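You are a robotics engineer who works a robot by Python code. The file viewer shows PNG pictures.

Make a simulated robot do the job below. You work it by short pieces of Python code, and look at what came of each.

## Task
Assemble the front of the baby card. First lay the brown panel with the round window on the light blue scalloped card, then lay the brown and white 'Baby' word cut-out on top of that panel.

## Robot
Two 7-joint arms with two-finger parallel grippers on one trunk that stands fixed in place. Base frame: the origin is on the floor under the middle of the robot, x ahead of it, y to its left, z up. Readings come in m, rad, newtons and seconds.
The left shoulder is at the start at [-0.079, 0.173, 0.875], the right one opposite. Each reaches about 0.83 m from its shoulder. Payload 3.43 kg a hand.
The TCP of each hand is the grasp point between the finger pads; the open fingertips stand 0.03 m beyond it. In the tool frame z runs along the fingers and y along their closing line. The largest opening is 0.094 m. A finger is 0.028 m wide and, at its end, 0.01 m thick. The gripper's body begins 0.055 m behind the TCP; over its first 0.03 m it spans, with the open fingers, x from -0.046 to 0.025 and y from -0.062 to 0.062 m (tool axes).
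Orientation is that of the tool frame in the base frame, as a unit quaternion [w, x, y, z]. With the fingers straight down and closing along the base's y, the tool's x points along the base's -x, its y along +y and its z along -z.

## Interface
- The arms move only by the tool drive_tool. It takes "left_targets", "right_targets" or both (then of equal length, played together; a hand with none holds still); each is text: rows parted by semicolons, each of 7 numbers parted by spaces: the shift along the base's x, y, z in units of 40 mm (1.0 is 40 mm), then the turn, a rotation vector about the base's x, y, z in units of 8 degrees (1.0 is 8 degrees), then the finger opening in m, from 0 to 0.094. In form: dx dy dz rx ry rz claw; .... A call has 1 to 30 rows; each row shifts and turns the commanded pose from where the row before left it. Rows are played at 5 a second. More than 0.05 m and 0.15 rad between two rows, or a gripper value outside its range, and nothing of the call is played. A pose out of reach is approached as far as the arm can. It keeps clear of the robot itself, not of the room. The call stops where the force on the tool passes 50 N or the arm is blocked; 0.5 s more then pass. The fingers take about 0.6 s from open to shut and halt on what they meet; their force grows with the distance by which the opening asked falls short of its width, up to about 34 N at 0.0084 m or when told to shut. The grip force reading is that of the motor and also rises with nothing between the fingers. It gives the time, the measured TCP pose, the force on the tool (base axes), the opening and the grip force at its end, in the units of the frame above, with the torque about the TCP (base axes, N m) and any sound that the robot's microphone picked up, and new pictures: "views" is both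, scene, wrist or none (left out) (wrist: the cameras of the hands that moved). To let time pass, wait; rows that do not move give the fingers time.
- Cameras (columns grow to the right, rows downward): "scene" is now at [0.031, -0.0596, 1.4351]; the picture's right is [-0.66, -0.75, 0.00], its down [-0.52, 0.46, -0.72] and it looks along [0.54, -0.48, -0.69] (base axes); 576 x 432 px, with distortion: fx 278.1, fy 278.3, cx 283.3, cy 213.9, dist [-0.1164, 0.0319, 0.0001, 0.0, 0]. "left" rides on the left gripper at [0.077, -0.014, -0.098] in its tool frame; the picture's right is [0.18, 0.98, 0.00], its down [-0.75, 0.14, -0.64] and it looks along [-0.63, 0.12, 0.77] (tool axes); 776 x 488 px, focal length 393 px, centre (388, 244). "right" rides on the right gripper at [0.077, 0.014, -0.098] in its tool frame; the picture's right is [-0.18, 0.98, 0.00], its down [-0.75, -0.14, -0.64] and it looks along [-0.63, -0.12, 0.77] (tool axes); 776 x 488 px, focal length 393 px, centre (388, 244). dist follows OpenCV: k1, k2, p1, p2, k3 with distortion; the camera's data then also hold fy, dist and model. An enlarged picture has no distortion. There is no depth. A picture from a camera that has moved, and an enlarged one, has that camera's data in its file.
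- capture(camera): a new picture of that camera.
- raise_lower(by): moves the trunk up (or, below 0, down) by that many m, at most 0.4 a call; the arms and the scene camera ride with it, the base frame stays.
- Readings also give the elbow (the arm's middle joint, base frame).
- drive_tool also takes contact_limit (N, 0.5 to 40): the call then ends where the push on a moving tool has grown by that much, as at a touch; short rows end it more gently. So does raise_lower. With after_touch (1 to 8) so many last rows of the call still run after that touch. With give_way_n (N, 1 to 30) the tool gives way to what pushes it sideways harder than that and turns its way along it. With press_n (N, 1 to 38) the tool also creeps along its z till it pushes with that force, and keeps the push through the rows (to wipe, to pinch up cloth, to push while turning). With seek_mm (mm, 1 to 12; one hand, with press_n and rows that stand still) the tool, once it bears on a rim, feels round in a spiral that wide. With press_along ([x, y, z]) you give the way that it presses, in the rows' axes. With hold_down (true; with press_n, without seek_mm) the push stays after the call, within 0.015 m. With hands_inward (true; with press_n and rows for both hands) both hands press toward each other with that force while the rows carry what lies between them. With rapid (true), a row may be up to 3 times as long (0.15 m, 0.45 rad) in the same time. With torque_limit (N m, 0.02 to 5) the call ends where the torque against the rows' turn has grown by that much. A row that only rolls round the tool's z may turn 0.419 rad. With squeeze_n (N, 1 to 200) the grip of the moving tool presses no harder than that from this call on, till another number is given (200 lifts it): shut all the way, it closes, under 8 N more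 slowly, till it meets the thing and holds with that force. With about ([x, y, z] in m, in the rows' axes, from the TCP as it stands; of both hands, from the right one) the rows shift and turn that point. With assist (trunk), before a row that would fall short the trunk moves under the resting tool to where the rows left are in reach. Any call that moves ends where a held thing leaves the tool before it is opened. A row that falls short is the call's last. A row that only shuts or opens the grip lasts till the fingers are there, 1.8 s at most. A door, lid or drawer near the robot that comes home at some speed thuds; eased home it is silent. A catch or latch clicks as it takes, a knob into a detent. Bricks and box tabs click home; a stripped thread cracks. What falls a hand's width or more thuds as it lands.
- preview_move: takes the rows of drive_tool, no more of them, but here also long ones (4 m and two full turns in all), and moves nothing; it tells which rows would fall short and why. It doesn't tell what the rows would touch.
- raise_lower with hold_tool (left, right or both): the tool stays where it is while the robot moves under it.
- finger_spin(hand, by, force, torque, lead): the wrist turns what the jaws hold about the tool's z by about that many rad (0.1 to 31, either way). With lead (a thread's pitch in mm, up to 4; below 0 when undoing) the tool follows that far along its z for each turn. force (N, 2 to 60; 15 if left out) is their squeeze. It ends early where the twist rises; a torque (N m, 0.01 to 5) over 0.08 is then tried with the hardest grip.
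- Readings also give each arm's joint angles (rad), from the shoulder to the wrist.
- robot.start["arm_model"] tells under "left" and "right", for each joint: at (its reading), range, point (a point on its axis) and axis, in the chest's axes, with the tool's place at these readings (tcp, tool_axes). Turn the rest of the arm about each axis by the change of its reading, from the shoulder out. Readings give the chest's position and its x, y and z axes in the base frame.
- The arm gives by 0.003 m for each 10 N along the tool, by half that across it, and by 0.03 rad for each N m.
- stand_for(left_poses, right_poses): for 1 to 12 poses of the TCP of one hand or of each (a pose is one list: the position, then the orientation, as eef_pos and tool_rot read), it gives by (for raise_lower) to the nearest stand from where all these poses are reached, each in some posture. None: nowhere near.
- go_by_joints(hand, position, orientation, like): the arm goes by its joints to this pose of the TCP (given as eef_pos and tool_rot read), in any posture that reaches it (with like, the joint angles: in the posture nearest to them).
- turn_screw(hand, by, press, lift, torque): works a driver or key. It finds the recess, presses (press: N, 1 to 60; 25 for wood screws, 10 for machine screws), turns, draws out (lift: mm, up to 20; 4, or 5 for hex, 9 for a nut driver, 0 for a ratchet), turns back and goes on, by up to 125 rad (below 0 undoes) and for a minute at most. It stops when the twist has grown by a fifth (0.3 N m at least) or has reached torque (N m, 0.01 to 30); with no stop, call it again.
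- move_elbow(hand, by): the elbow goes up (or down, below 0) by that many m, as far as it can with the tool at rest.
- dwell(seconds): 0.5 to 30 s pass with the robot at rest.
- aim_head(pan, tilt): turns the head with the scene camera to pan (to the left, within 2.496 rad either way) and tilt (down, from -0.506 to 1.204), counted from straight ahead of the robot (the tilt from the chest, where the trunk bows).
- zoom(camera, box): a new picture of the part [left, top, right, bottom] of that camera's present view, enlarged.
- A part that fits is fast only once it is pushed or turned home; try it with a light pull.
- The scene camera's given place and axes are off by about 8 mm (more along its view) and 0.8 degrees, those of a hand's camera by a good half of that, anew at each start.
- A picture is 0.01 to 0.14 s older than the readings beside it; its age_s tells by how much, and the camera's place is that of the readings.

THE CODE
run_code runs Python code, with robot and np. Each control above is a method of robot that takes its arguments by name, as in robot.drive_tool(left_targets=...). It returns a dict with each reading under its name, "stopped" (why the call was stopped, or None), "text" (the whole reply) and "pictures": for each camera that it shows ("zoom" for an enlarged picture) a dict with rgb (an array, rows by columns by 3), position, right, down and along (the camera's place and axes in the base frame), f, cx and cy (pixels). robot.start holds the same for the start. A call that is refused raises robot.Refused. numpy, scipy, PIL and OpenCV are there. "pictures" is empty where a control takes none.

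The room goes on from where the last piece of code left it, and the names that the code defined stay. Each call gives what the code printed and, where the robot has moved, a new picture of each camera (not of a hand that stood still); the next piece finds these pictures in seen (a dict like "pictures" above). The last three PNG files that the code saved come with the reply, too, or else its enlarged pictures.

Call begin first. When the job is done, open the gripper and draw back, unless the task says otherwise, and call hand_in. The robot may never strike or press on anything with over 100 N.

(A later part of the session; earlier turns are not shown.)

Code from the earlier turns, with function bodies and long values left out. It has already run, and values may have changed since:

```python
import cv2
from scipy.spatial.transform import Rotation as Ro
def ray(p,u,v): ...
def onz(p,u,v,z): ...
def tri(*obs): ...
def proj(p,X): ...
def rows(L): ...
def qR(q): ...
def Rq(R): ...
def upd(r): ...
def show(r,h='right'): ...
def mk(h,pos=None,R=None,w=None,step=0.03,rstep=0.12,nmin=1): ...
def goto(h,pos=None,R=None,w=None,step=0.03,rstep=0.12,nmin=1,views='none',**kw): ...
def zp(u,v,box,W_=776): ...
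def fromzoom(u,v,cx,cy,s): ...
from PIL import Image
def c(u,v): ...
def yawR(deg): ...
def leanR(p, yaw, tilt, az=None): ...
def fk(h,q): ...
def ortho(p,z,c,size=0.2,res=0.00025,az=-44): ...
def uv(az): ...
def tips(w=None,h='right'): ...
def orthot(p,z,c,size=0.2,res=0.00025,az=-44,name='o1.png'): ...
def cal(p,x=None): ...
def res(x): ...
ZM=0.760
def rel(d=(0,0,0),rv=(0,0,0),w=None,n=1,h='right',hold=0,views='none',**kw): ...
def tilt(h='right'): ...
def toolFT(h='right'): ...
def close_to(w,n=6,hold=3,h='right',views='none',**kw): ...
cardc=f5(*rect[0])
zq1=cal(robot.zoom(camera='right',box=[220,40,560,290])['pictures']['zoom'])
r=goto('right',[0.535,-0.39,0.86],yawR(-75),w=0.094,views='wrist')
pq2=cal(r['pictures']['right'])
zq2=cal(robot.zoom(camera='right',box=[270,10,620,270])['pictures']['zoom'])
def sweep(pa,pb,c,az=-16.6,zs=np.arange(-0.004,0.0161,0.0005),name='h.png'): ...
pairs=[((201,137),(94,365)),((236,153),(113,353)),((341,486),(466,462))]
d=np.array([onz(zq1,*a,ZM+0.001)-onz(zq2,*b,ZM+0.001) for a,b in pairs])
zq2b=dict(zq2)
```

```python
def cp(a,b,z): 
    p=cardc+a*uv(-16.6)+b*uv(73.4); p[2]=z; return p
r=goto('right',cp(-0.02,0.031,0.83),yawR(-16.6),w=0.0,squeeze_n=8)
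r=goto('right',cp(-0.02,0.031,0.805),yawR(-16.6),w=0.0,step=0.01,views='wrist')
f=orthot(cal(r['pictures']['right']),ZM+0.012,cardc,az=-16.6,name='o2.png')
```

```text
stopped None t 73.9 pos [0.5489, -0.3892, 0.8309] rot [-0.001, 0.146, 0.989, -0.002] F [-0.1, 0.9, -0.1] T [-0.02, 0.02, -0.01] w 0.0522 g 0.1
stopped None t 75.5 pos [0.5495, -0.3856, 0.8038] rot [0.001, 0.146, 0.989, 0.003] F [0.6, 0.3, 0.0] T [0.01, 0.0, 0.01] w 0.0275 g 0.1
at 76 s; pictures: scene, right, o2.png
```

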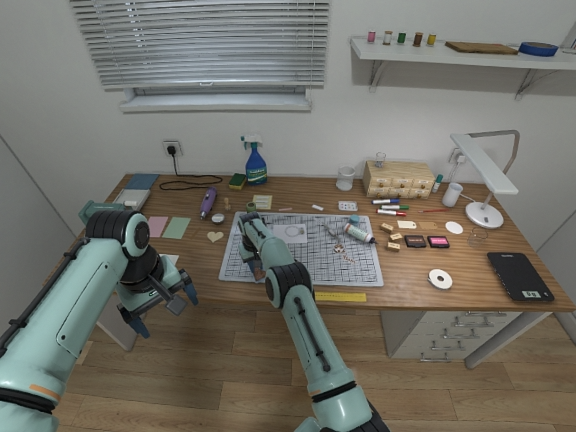

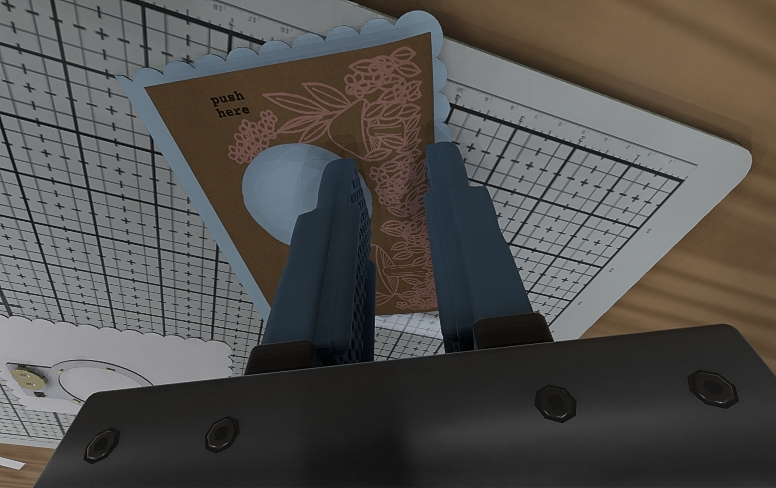

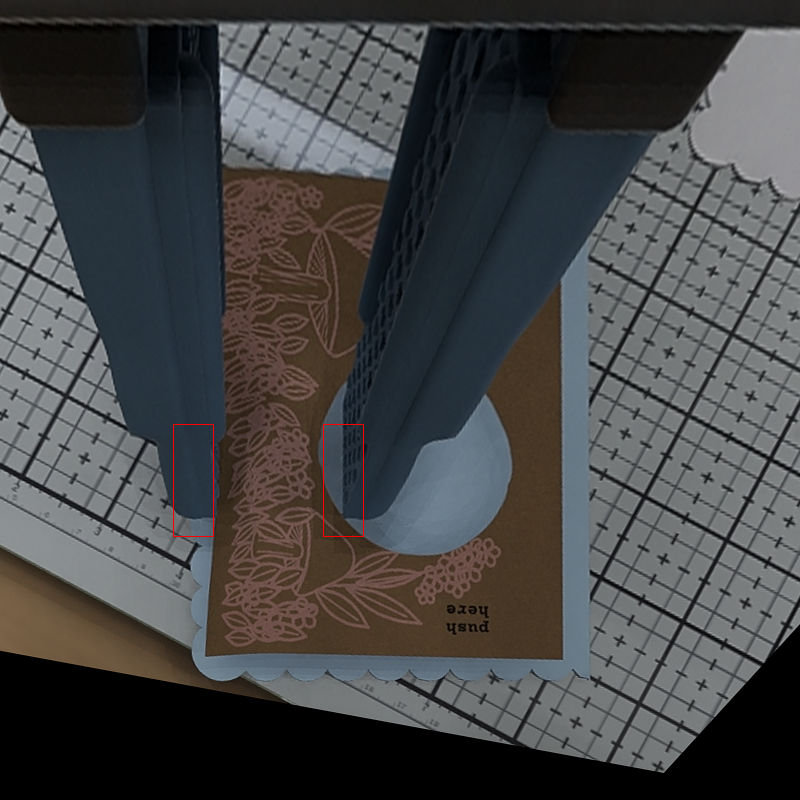

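```python
r=rel((0,0,0.003),hold=12,w=0.0,squeeze_n=15)
r=rel((0,0,-0.024),n=16,contact_limit=8,views='wrist'); print(r['text'])
f=orthot(cal(r['pictures']['right']),ZM,cardc,az=-16.6,name='o2.png')
```

```text
stopped None t 79.5 pos [0.548, -0.3866, 0.8075] rot [0.001, 0.145, 0.989, 0.003] F [0.2, -0.9, 0.0] T [0.0, 0.01, 0.0] w 0.0 g 16.7
stopped None t 83.1 pos [0.5495, -0.3872, 0.787] rot [0.002, 0.146, 0.989, 0.003] F [-0.6, 0.6, 6.4] T [0.0, 0.03, 0.01] w 0.0 g 16.8
time_s: 83.1
left_eef_pos: [0.3583, -0.06, 1.1508]
left_tool_rot: [0.0, 0.0, 1.0, 0.001]
left_contact_force: [-0.1, 0.0, -0.7]
left_torque: [0.01, 0.0, 0.04]
left_gripper_width: 0.0943
left_grasp_force: 0.1
left_joint angles: [-0.77, 0.522, -0.035, 1.283, -0.295, 1.52, 0.766]
left_elbow: [0.1356, 0.1383, 1.3355]
right_eef_pos: [0.5495, -0.3872, 0.787]
right_tool_rot: [0.002, 0.146, 0.989, 0.003]
right_contact_force: [-0.6, 0.6, 6.4]
right_torque: [0.0, 0.03, 0.01]
right_gripper_width: 0.0
right_grasp_force: 16.8
right_joint angles: [0.311, 1.22, -0.134, 0.545, -0.18, 1.185, -0.016]
right_elbow: [0.277, -0.2947, 1.0695]
right joints allow a turn about the tool's z of: [3.142, -3.142]
trunk travel left (down, up): [-0.328, 0.007]
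chest position: [-0.0547, 0.0, 1.0582]
chest axes: [[0.9969, 0.0, -0.079], [0.0, 1.0, -0.0003], [0.079, 0.0003, 0.9969]]
head pan, tilt: [-0.726, 0.764]
at 84 s; pictures: scene, right, o2.png
```

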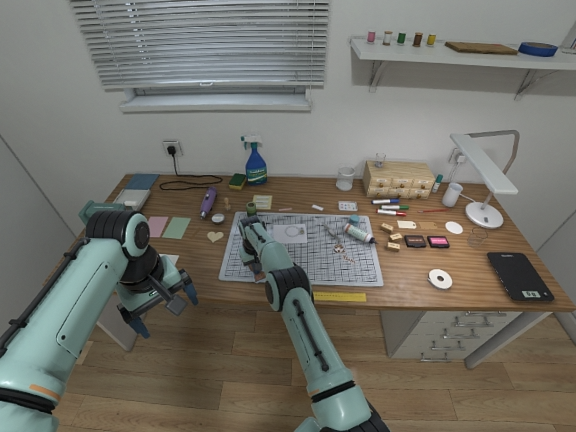

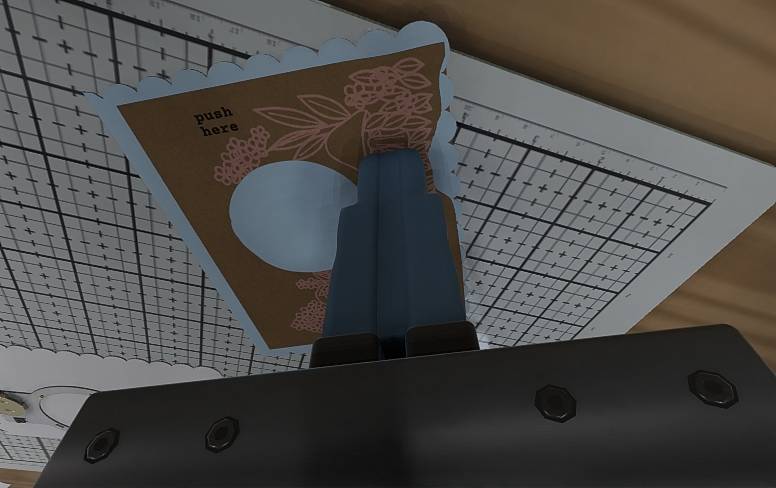

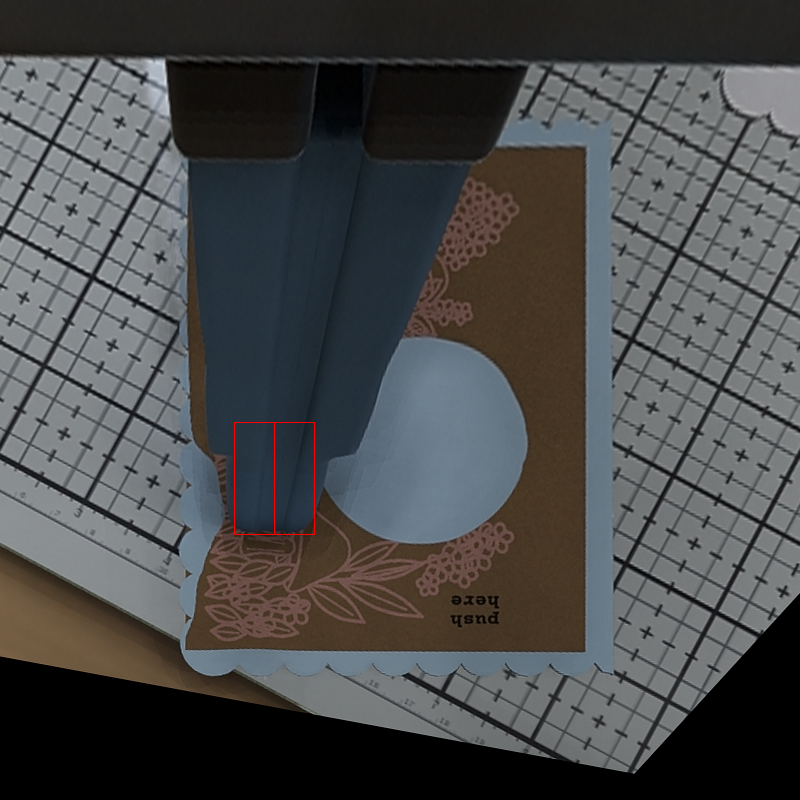

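```python
z=robot.zoom(camera='right',box=[340,40,520,230]); Image.fromarray(z['pictures']['zoom']['rgb']).save('b.png')
r=rel((0,0,0.02),n=10)
r=goto('right',[0.535,-0.39,0.86],yawR(-75),w=0.094,views='wrist')
zq2=cal(robot.zoom(camera='right',box=[270,10,620,270])['pictures']['zoom']);Image.fromarray(zq2['rgb']).save('a.png')
im,f=ortho(zq2,ZM,cardc,az=-16.6); Image.fromarray(im).save('o1.png')
```

```text
stopped None t 89.9 pos [0.5482, -0.3873, 0.8027] rot [0.002, 0.146, 0.989, 0.003] F [0.5, -0.4, 0.8] T [0.04, -0.04, -0.02] w 0.0 g 16.2
stopped None t 92.4 pos [0.537, -0.3902, 0.8593] rot [-0.003, 0.607, 0.795, -0.001] F [-0.3, -0.7, 0.2] T [0.02, 0.01, 0.02] w 0.0938 g 0.1
at 92 s; pictures: scene, right, b.png, a.png, o1.png
```

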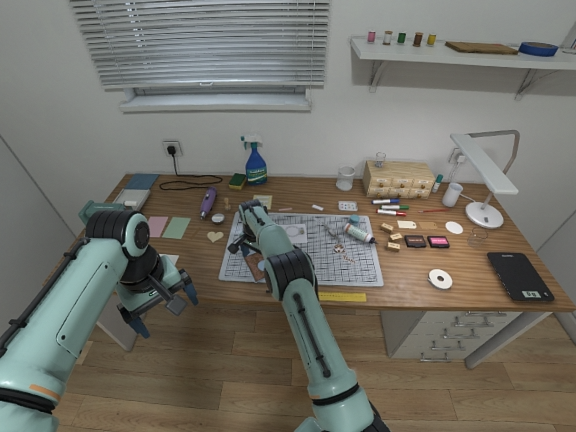

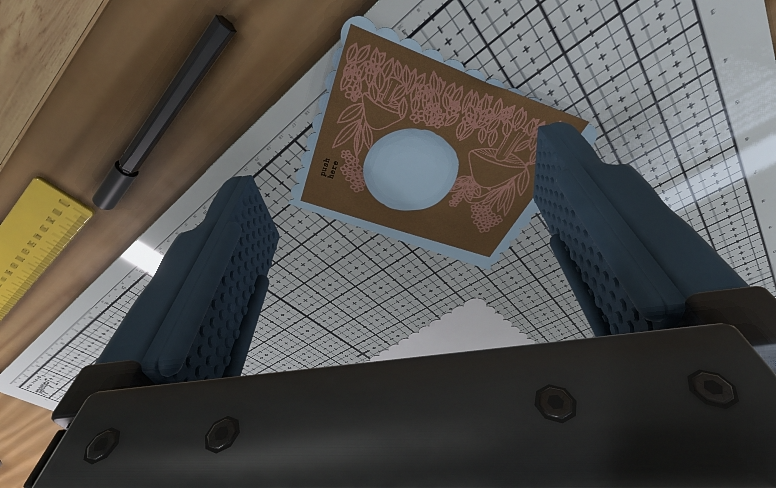

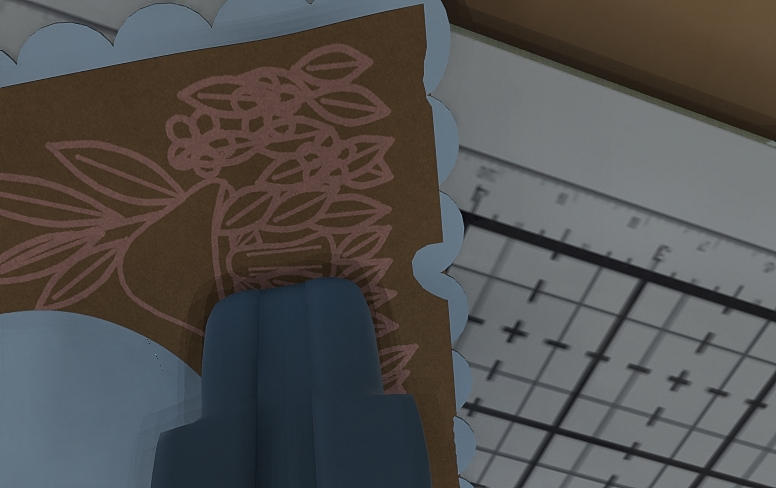

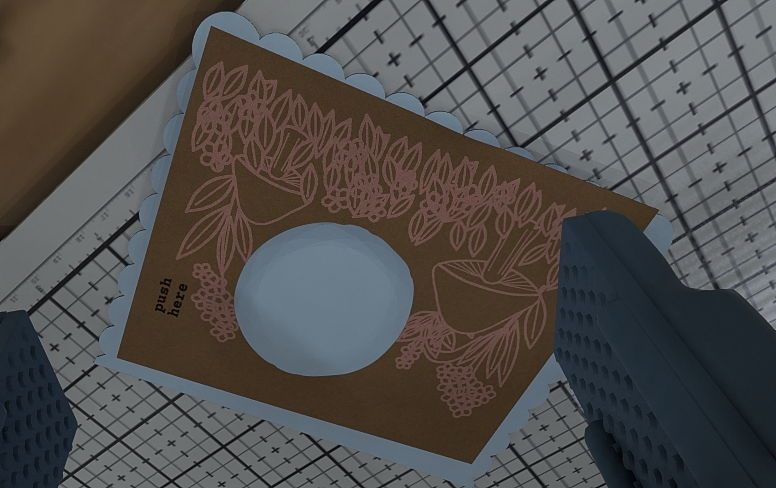

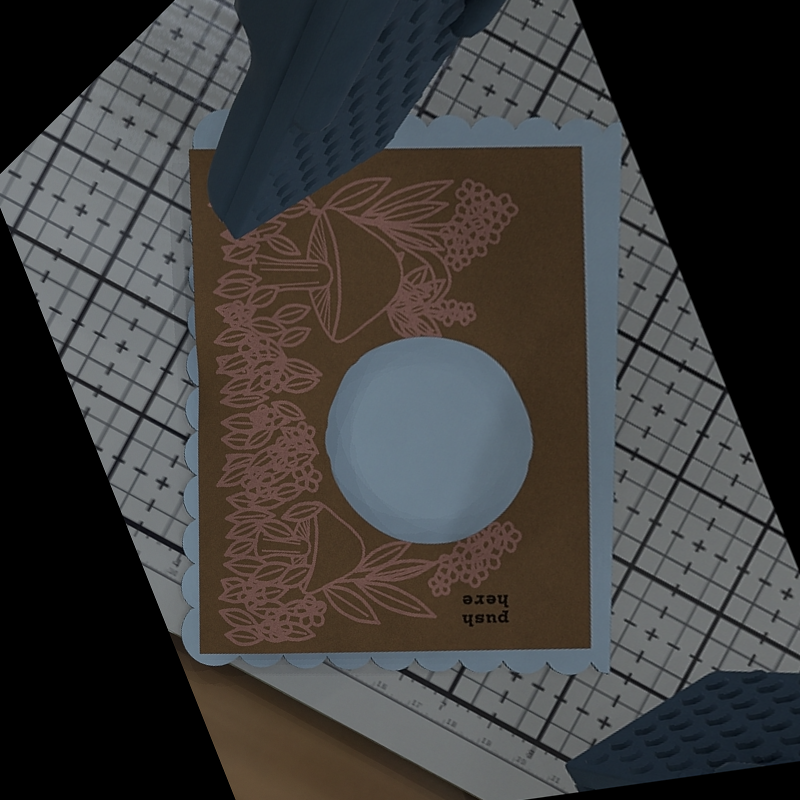

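```python
r=goto('right',[0.50,-0.41,0.86],yawR(-16.6),w=0.094)
zq1=cal(robot.zoom(camera='right',box=[210,50,570,310])['pictures']['zoom']);Image.fromarray(zq1['rgb']).save('a.png')
def align(pa,pb,c,az=-16.6):
    # shift pb so that the mat's grid agrees with pa
    a=ortho(pa,ZM,c,size=0.2,res=0.0004,az=az)[0].astype(np.float32); b=ortho(pb,ZM,c,size=0.2,res=0.0004,az=az)[0].astype(np.float32)
    def prep(x):
        m=((np.abs(x[...,2]-x[...,0])<12)&(x.mean(2)>15)).astype(np.uint8); m=cv2.erode(cv2.morphologyEx(m,cv2.MORPH_CLOSE,np.ones((5,5))),np.ones((9,9)))
        g=x.mean(2); g=cv2.GaussianBlur(g,(0,0),1)-cv2.GaussianBlur(g,(0,0),4); return g*m
    a=prep(a);b=prep(b); best=None
    for th in np.arange(-1,1.01,0.1):
        M=cv2.getRotationMatrix2D((250,250),th,1); bb=cv2.warpAffine(b,M,(500,500))
        cc=cv2.matchTemplate(a,bb[14:-14,14:-14],cv2.TM_CCORR); _,mx,_,loc=cv2.minMaxLoc(cc)
        if best is None or mx>best[0]: best=(mx,th,loc[0]-14,loc[1]-14)
    _,th,du,dv=best; print('align',th,du*.4,dv*.4)
    Rz=Ro.from_euler('z',th,degrees=True); c3=np.array([c[0],c[1],0]); q=dict(pb)
    q['position']=Rz.apply(pb['position']-c3)+c3+0.0004*(du*uv(az-90)-dv*uv(az))
    for k in('right','down','along'): q[k]=Rz.apply(pb[k])
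    return q
H,Q=sweep(zq1,align(zq1,zq2,cardc),cardc)
```

```text
stopped None t 94.9 pos [0.4979, -0.4091, 0.8603] rot [0.001, 0.145, 0.989, -0.001] F [0.3, -0.4, -0.2] T [-0.06, 0.01, 0.02] w 0.0938 g 0.0
align 0.3999999999999997 -1.6 0.4
at 95 s; pictures: scene, right, a.png, h.png
```

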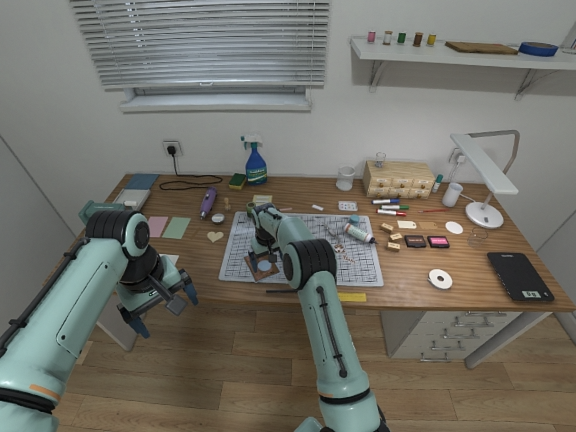

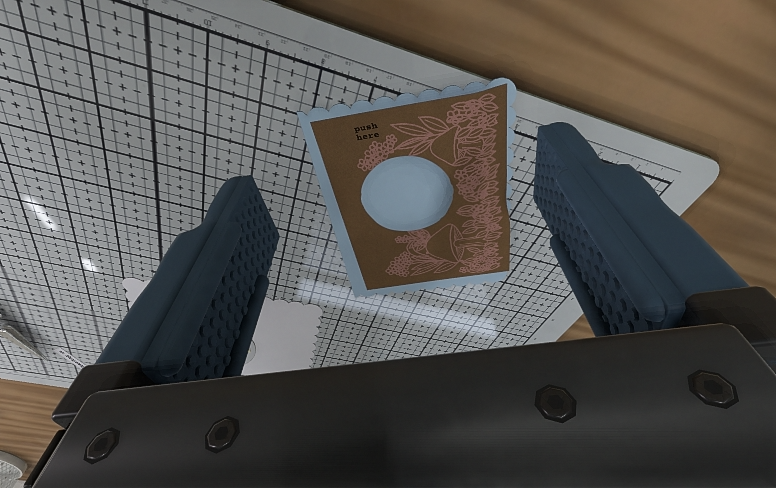

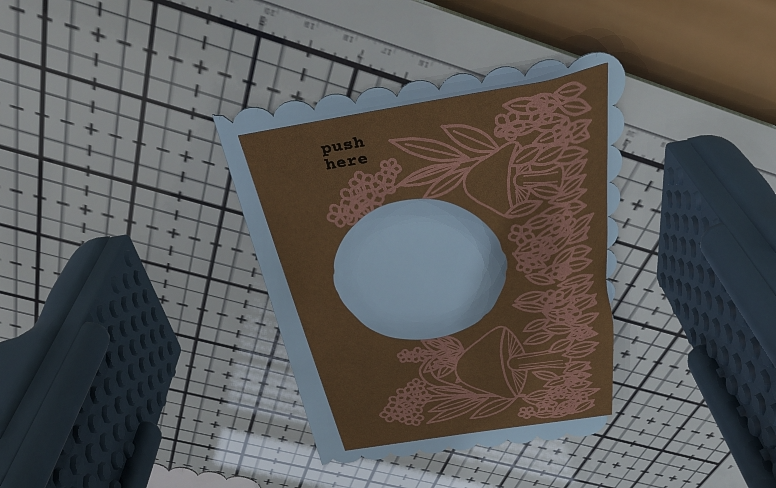

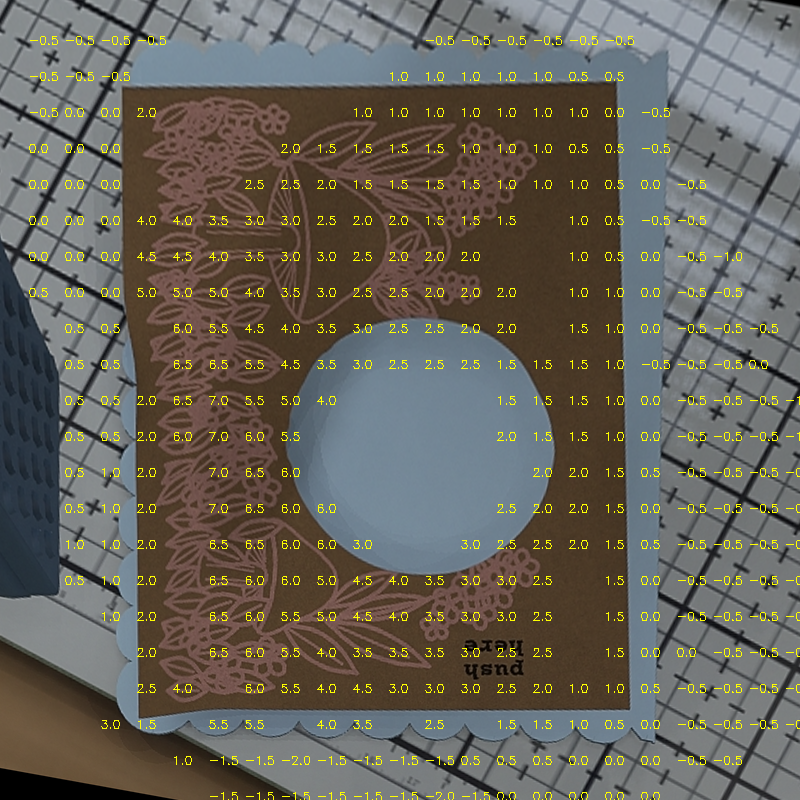

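```python
def press(a,b,F=5,hold=8,R=None,name=None):
    R=yawR(-16.6) if R is None else R
    off=-R.apply([0,0,0.03])-np.array([0,0,0.03])
    goto('right',cp(a,b,0.803)+off,R,w=0.0,step=0.015)
    r=rel((0,0,-0.0185),n=18,contact_limit=F)
    r=rel(hold=hold,views='wrist')
    if name: Image.fromarray(r['pictures']['right']['rgb']).save(name)
    rel((0,0,0.018),n=9)
r=goto('right',cp(-0.045,0.034,0.83),yawR(-16.6),w=0.0,squeeze_n=15)
r=rel(hold=8)
press(-0.047,0.034,name='a.png')
press(-0.005,0.036,name='b.png')
```

```text
stopped None t 96.2 pos [0.5265, -0.3761, 0.8337] rot [0.001, 0.145, 0.989, 0.002] F [-0.8, -1.0, 0.3] T [0.0, 0.01, 0.0] w 0.0703 g 0.1
stopped None t 99.0 pos [0.5264, -0.376, 0.8336] rot [0.001, 0.145, 0.989, 0.001] F [0.1, -0.6, 0.3] T [0.01, 0.02, 0.0] w 0.0129 g 0.7
stopped None t 100.5 pos [0.5247, -0.3778, 0.802] rot [0.001, 0.145, 0.989, 0.001] F [-0.3, -0.9, -0.5] T [-0.02, -0.01, -0.02] w 0.0 g 17.9
stopped stopped in row 18 (right hand): the force on the tool changed by as much as was asked; the commanded pose now lies on the row's line, as far along as the tool got t 104.6 pos [0.5235, -0.3784, 0.7878] rot [0.001, 0.145, 0.989, 0.001] F [0.1, -0.3, 1.7] T [-0.02, 0.02, -0.01] w 0.0 g 17.9
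stopped None t 106.4 pos [0.5242, -0.3782, 0.7875] rot [0.001, 0.145, 0.989, 0.001] F [-0.4, -0.3, 2.4] T [-0.02, 0.01, -0.02] w 0.0 g 17.7
stopped None t 108.7 pos [0.5241, -0.3788, 0.8037] rot [0.001, 0.145, 0.989, 0.001] F [-0.1, -0.1, 0.6] T [0.04, 0.0, 0.02] w 0.0 g 17.9
stopped None t 109.9 pos [0.5583, -0.3862, 0.8034] rot [-0.001, 0.141, 0.99, 0.001] F [-0.5, -0.3, -0.1] T [-0.03, 0.05, -0.02] w 0.0 g 17.6
stopped None t 114.0 pos [0.5578, -0.3857, 0.7867] rot [0.0, 0.141, 0.99, 0.001] F [-0.5, -0.4, 3.4] T [0.01, 0.0, -0.04] w 0.0 g 17.6
stopped None t 115.9 pos [0.5576, -0.3857, 0.7867] rot [0.0, 0.141, 0.99, 0.002] F [-0.4, 0.0, 2.6] T [0.01, -0.04, -0.03] w 0.0 g 18.1
stopped None t 118.1 pos [0.5597, -0.385, 0.8041] rot [0.0, 0.141, 0.99, 0.002] F [0.6, 0.4, 0.0] T [-0.01, 0.01, 0.0] w 0.0 g 17.6
at 118 s; pictures: scene, right, a.png, b.png
```

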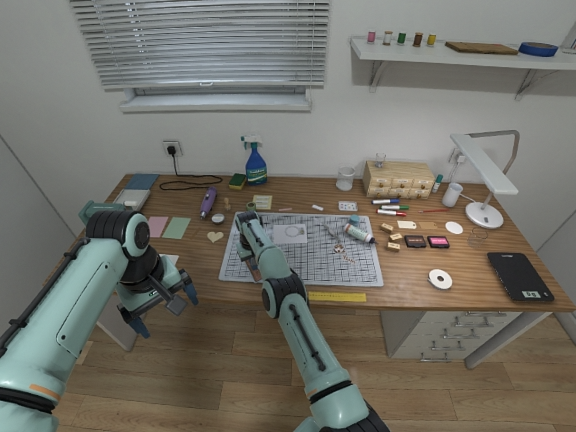

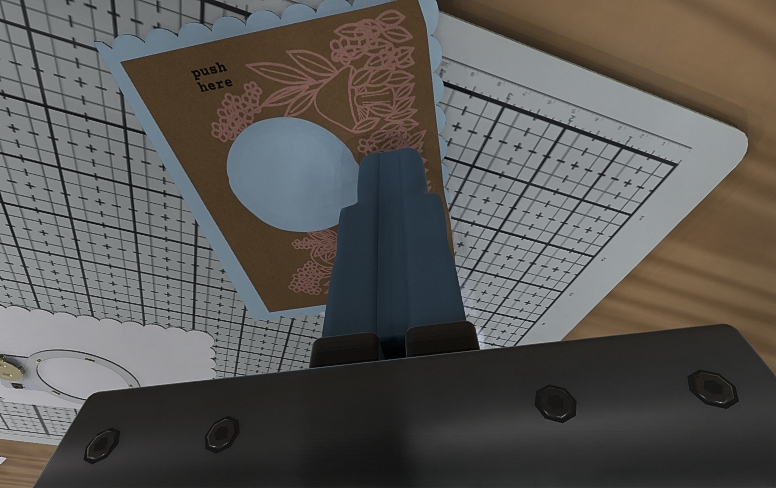

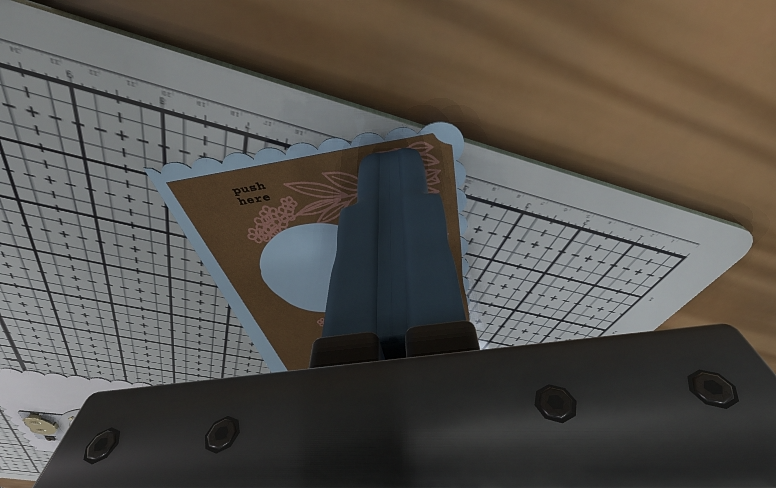

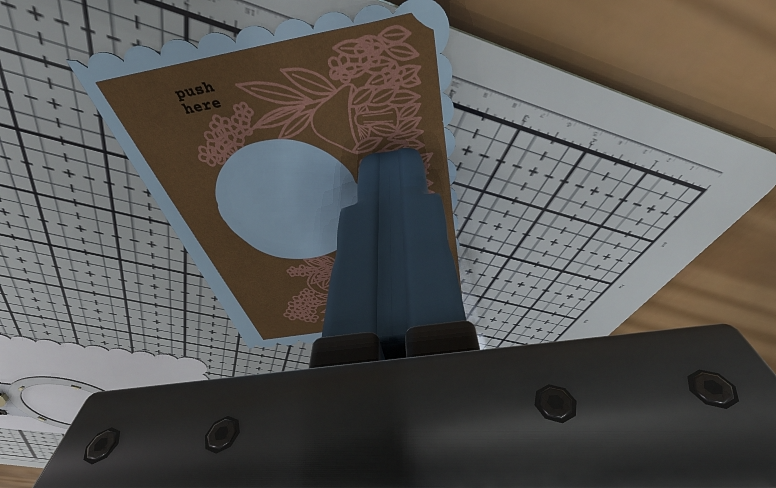

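```python
r=goto('right',[0.535,-0.39,0.86],yawR(-75),w=0.094); r=rel(hold=3)
zq2=cal(robot.zoom(camera='right',box=[270,10,620,270])['pictures']['zoom'])
zc=robot.zoom(camera='right',box=[315,5,445,87])['pictures']['zoom'];Image.fromarray(zc['rgb']).save('b.png')
r=goto('right',[0.50,-0.41,0.86],yawR(-16.6),w=0.094)
zq1=cal(robot.zoom(camera='right',box=[210,50,570,310])['pictures']['zoom']);Image.fromarray(zq1['rgb']).save('a.png')
H,Q=sweep(zq1,align(zq1,zq2,cardc),cardc)
```

```text
stopped None t 120.6 pos [0.5342, -0.3907, 0.8598] rot [-0.001, 0.609, 0.793, -0.001] F [0.5, 0.3, 0.6] T [-0.01, 0.0, 0.0] w 0.0936 g 0.1
stopped None t 121.4 pos [0.5341, -0.3905, 0.8601] rot [-0.001, 0.609, 0.793, -0.001] F [0.2, 0.6, 0.1] T [0.02, 0.0, -0.01] w 0.0936 g 0.0
stopped None t 123.8 pos [0.5007, -0.4101, 0.8587] rot [0.001, 0.144, 0.99, -0.001] F [-0.1, 0.1, -0.3] T [0.0, 0.01, -0.03] w 0.0936 g 0.1
align 0.2999999999999998 -2.8000000000000003 0.8
at 124 s; pictures: scene, right, b.png, a.png, h.png
```

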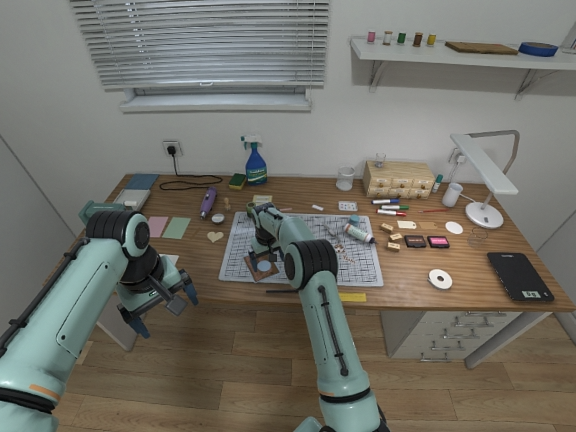

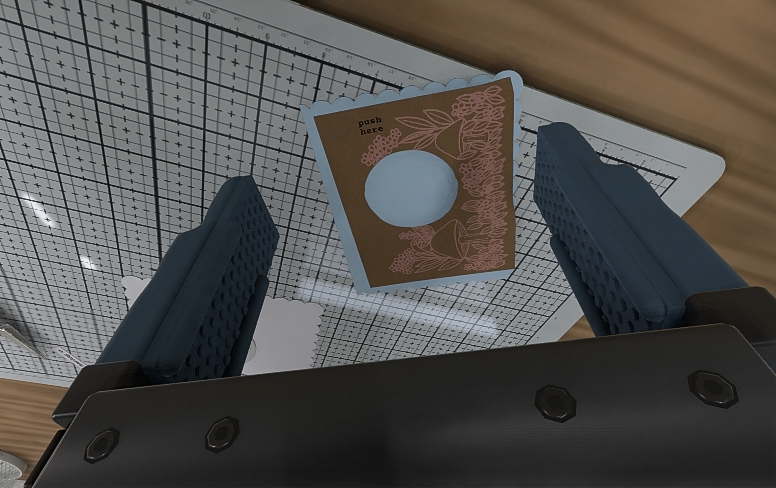

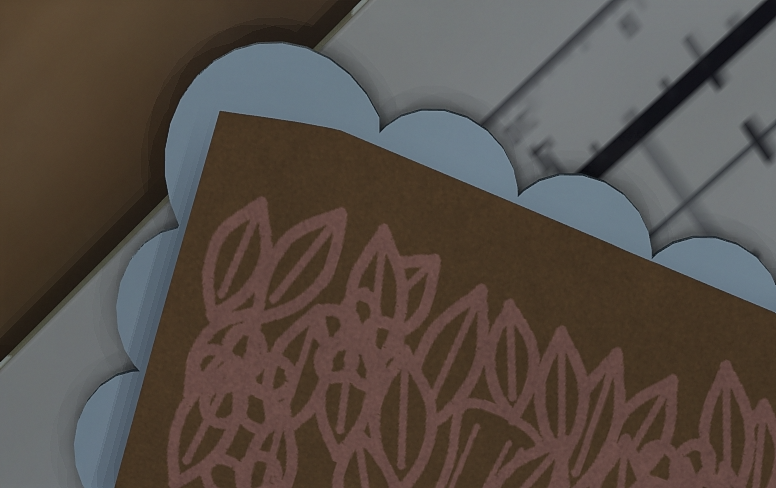

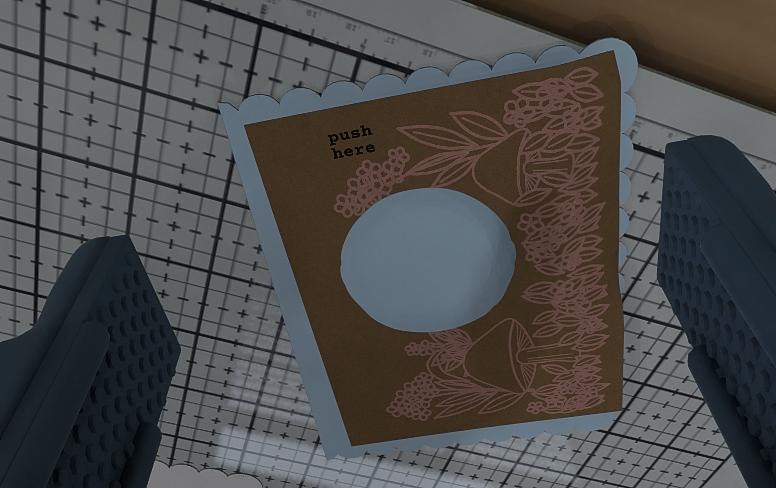

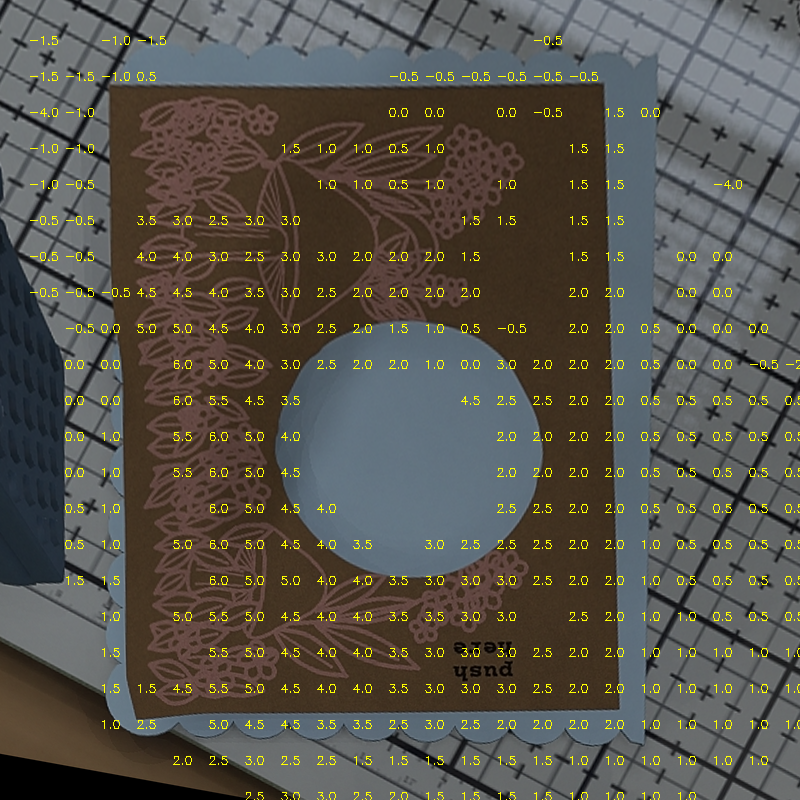

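```python
p=[0.46,-0.385,0.825]; Rl=leanR(p,-16.6,35,-16.6)
print(robot.preview_move(right_targets=rows(mk('right',p,Rl,0.094)))['text'])
r=goto('right',p,Rl,step=0.01,views='wrist'); pl1=cal(r['pictures']['right'])
u,v=proj(pl1,[0.513,-0.357,0.761]); print(u,v)
z=robot.zoom(camera='right',box=[int(u-85),int(v-30),int(u+45),int(v+52)])
z=robot.zoom(camera='right',box=[int(u-240),int(v-40),int(u+50),int(v+140)])
```

```text
every row is in reach
stopped None t 125.5 pos [0.4579, -0.3842, 0.8276] rot [0.298, 0.139, 0.943, -0.045] F [0.4, 0.7, -0.4] T [-0.01, 0.0, 0.01] w 0.0936 g 0.1
487.45470480076744 99.19153733958314
at 126 s; pictures: scene, right, 187_zoom.png, 188_zoom.png
```

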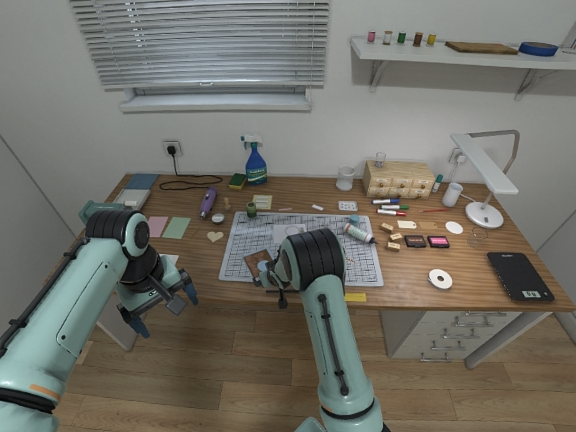

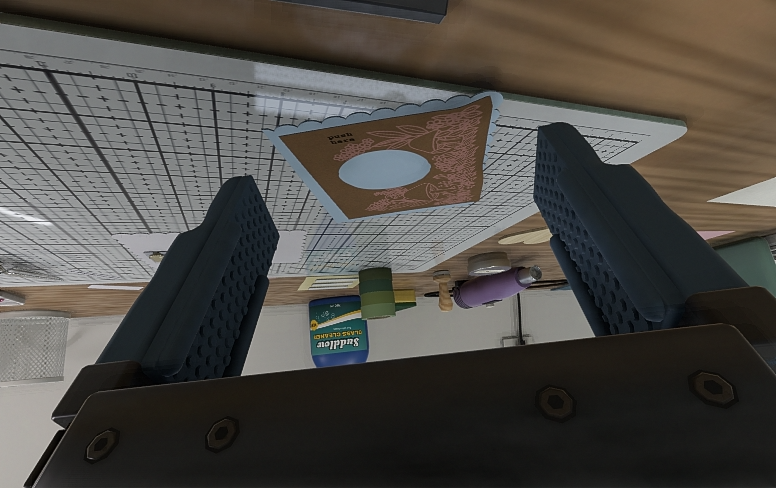

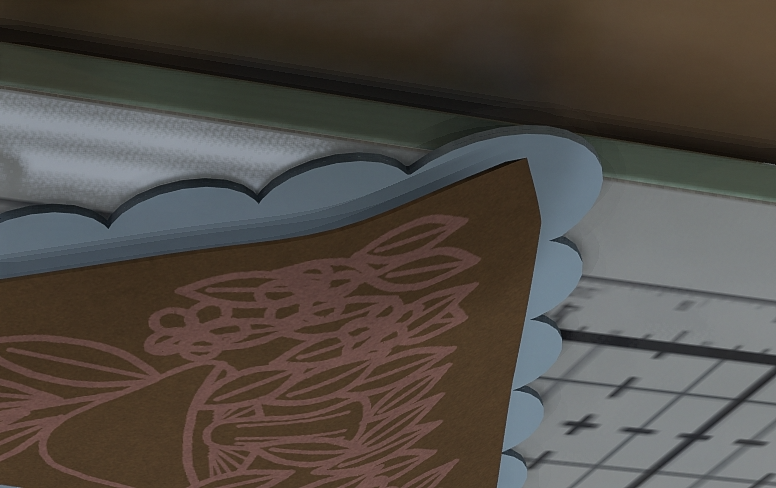

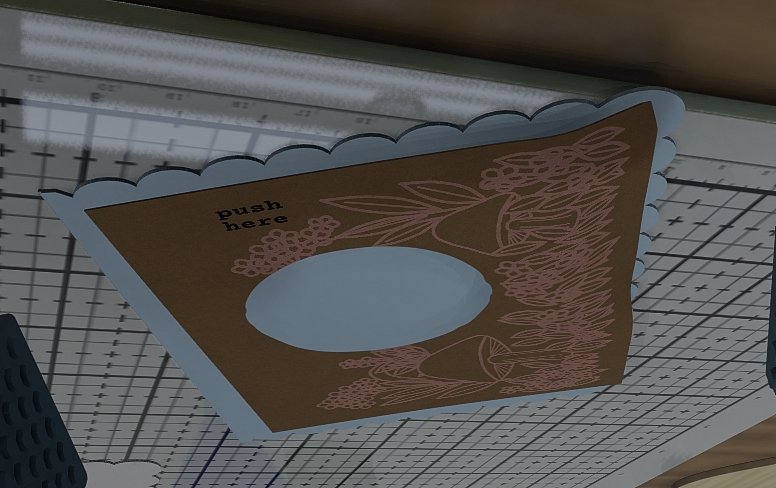

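```python
Rn=leanR(None,-16.6,15,-16.6)*Ro.from_euler('x',6,degrees=True)
if Rn.apply([0,1,0])[2]>0: Rn=leanR(None,-16.6,15,-16.6)*Ro.from_euler('x',-6,degrees=True)
print(Rn.apply([0,1,0]),Rn.apply([1,0,0]),Rn.apply([0,0,1]))
corner=np.array([0.014,0.045,0.03])   # near inner corner of the +y finger at opening 0.09
def tcp_for(X): return X-Rn.apply(corner)
p=tcp_for(cp(0.018,0.064,0.7557+0.012)); print(p)
print(robot.preview_move(right_targets=rows(mk('right',p-[0,0,0.012],Rn,0.09)))['text'])
r=goto('right',p+[0,0,0.025],Rn,w=0.09)
r=goto('right',p,Rn,w=0.09,step=0.008,views='wrist')
f=orthot(cal(r['pictures']['right']),ZM+0.001,cardc,az=-16.6)
```

```text
[ 0.31    0.9453 -0.101 ] [-0.9257  0.276  -0.2588] [ 0.2168 -0.1737 -0.9606]
[ 0.5874 -0.4078  0.8047]
every row is in reach
stopped None t 127.2 pos [0.5905, -0.4067, 0.8285] rot [0.121, 0.149, 0.979, -0.068] F [-0.5, 0.6, 1.0] T [-0.01, -0.01, -0.01] w 0.0897 g 0.2
stopped None t 128.5 pos [0.5864, -0.4098, 0.8053] rot [0.121, 0.149, 0.979, -0.068] F [-0.5, 1.3, 0.9] T [0.02, -0.02, 0.0] w 0.0897 g 0.0
at 128 s; pictures: scene, right, o1.png
```

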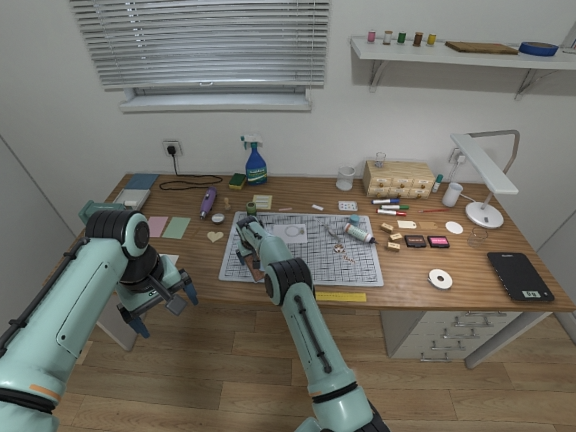

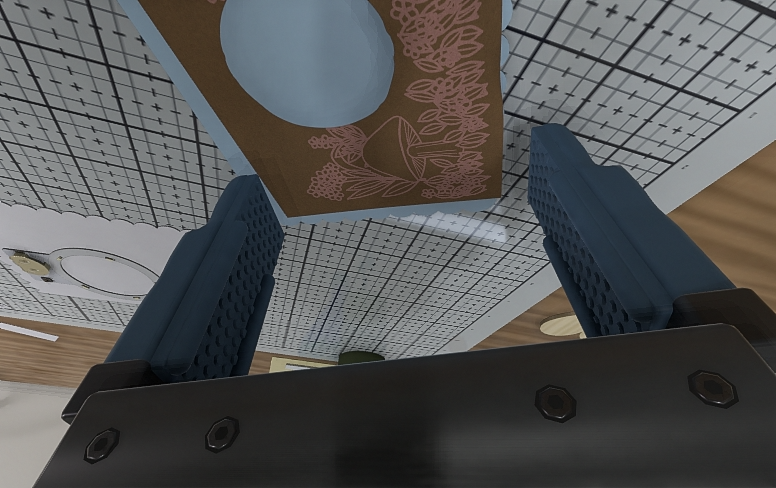

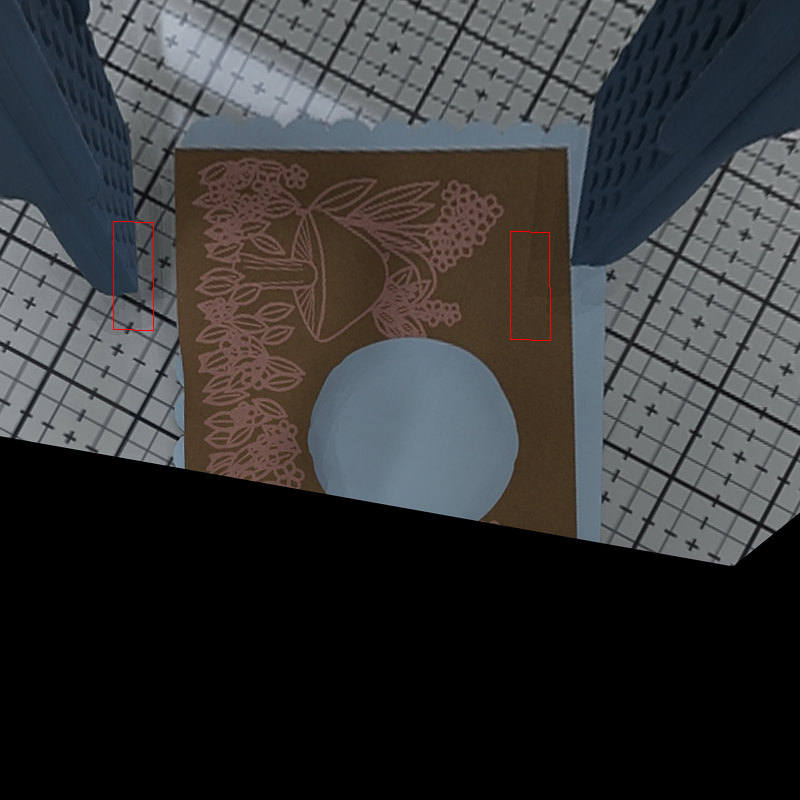

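```python
r=rel((0,0,-0.016),n=16,contact_limit=2.5)
r=rel((0,0,0.0008),hold=3,views='wrist')
f=orthot(cal(r['pictures']['right']),ZM+0.001,cardc,az=-16.6,name='o2.png')
r=close_to(0.078,n=4,hold=3,views='wrist')
f=orthot(cal(r['pictures']['right']),ZM+0.001,cardc,az=-16.6)
```

```text
stopped stopped in row 14 (right hand): the force on the tool changed by as much as was asked; the commanded pose now lies on the row's line, as far along as the tool got t 131.7 pos [0.5853, -0.4116, 0.7926] rot [0.121, 0.151, 0.979, -0.067] F [0.5, -0.4, 0.8] T [0.05, -0.03, -0.02] w 0.0897 g 0.1
stopped None t 132.6 pos [0.5853, -0.4116, 0.7927] rot [0.121, 0.149, 0.979, -0.067] F [0.5, -0.8, -0.1] T [0.03, 0.01, -0.02] w 0.0898 g 0.0
stopped None t 134.5 pos [0.5855, -0.4112, 0.7927] rot [0.117, 0.149, 0.979, -0.07] F [-0.7, 0.4, -0.5] T [-0.03, -0.02, 0.03] w 0.0774 g 0.1
at 135 s; pictures: scene, right, o2.png, o1.png
```

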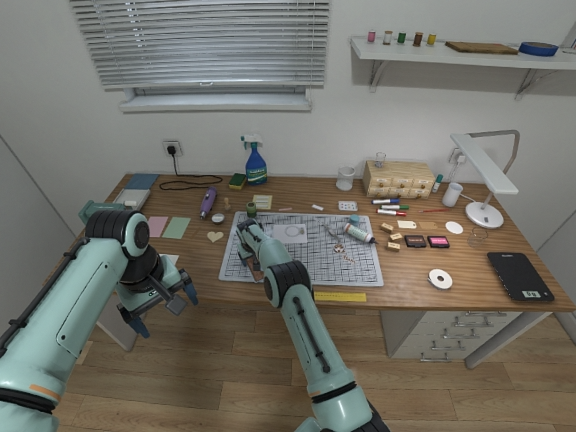

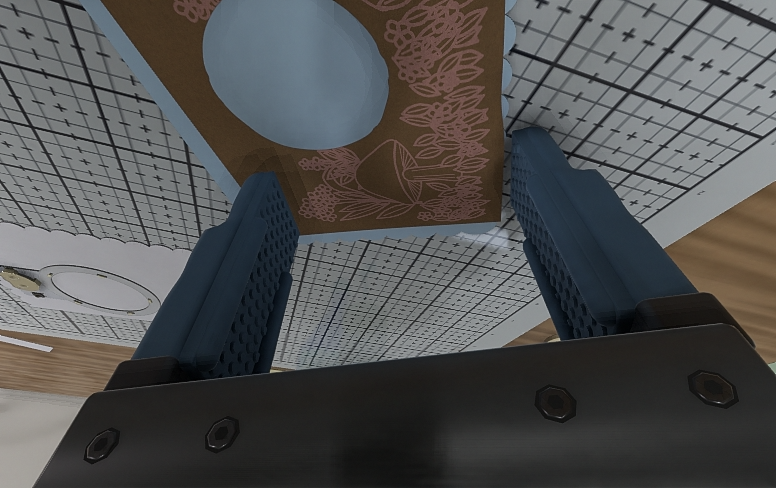

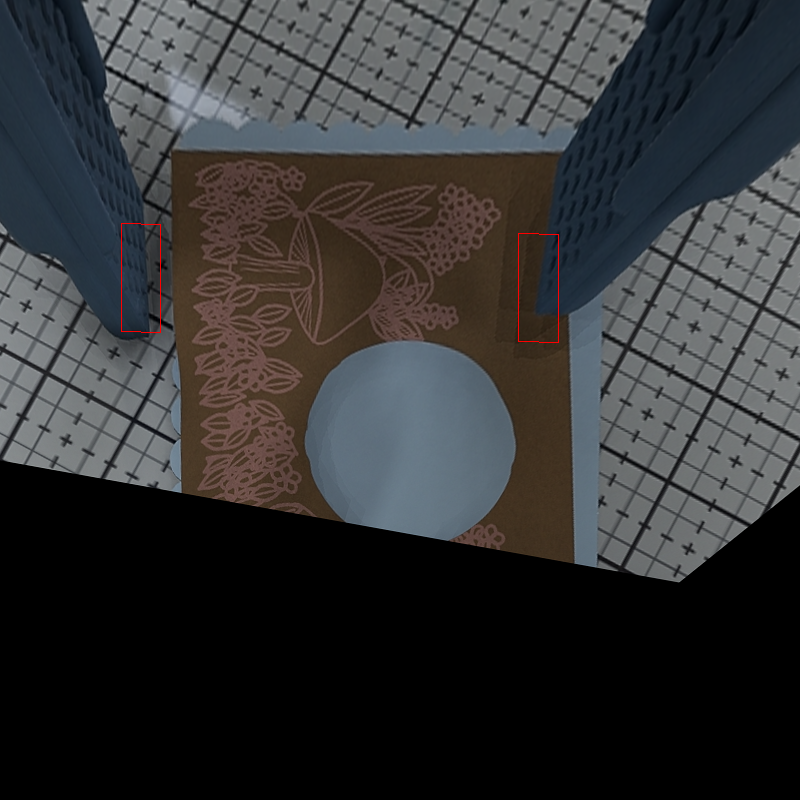

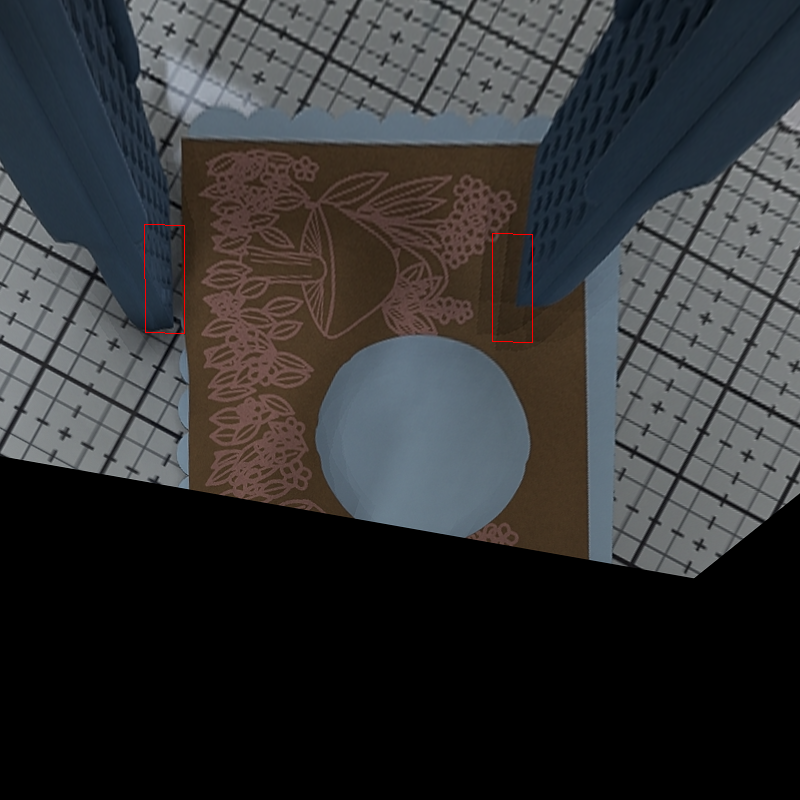

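```python
z=robot.zoom(camera='right',box=[445,90,575,172])
z=robot.zoom(camera='left',box=[20,50,170,190])
```

```text
at 135 s; pictures: 198_zoom.png, 199_zoom.png
```

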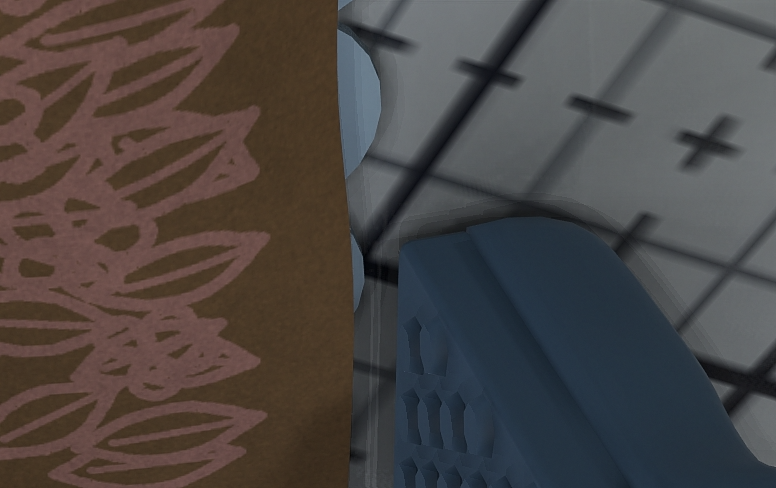

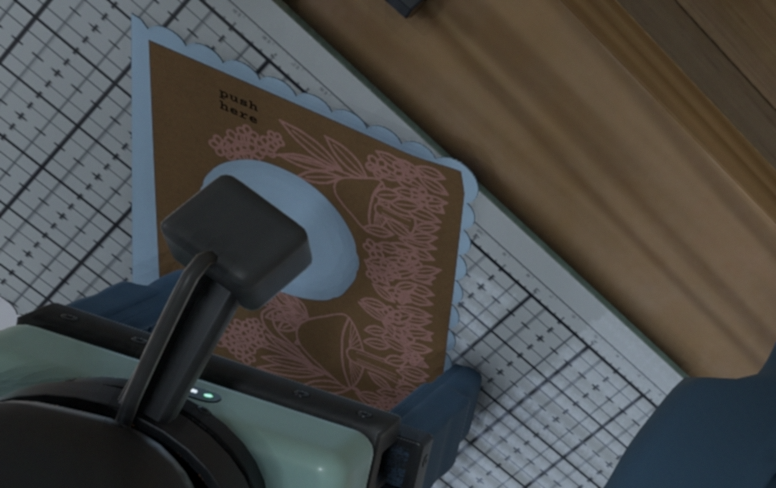

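```python
r=close_to(0.083,n=2,hold=2)
r=rel((0,0,0.002),n=2,hold=3,views='wrist'); 
z=robot.zoom(camera='right',box=[445,90,575,172]);Image.fromarray(z['pictures']['zoom']['rgb']).save('a.png')
f=orthot(cal(r['pictures']['right']),ZM+0.001,cardc,az=-16.6,name='o2.png')
r=close_to(0.074,n=3,hold=3,views='wrist')
f=orthot(cal(r['pictures']['right']),ZM+0.001,cardc,az=-16.6)
```

```text
stopped None t 135.9 pos [0.5854, -0.4113, 0.7928] rot [0.117, 0.149, 0.979, -0.071] F [-0.5, 0.2, -0.4] T [-0.02, 0.0, 0.03] w 0.0829 g 0.1
stopped None t 137.0 pos [0.5853, -0.4095, 0.7957] rot [0.117, 0.149, 0.979, -0.071] F [0.0, 0.1, -0.8] T [0.02, -0.04, -0.01] w 0.0829 g 0.1
stopped None t 138.4 pos [0.5853, -0.4095, 0.7958] rot [0.117, 0.149, 0.979, -0.071] F [0.4, 0.6, -0.7] T [0.01, 0.01, -0.02] w 0.0736 g 0.1
at 138 s; pictures: scene, right, a.png, o2.png, o1.png
```

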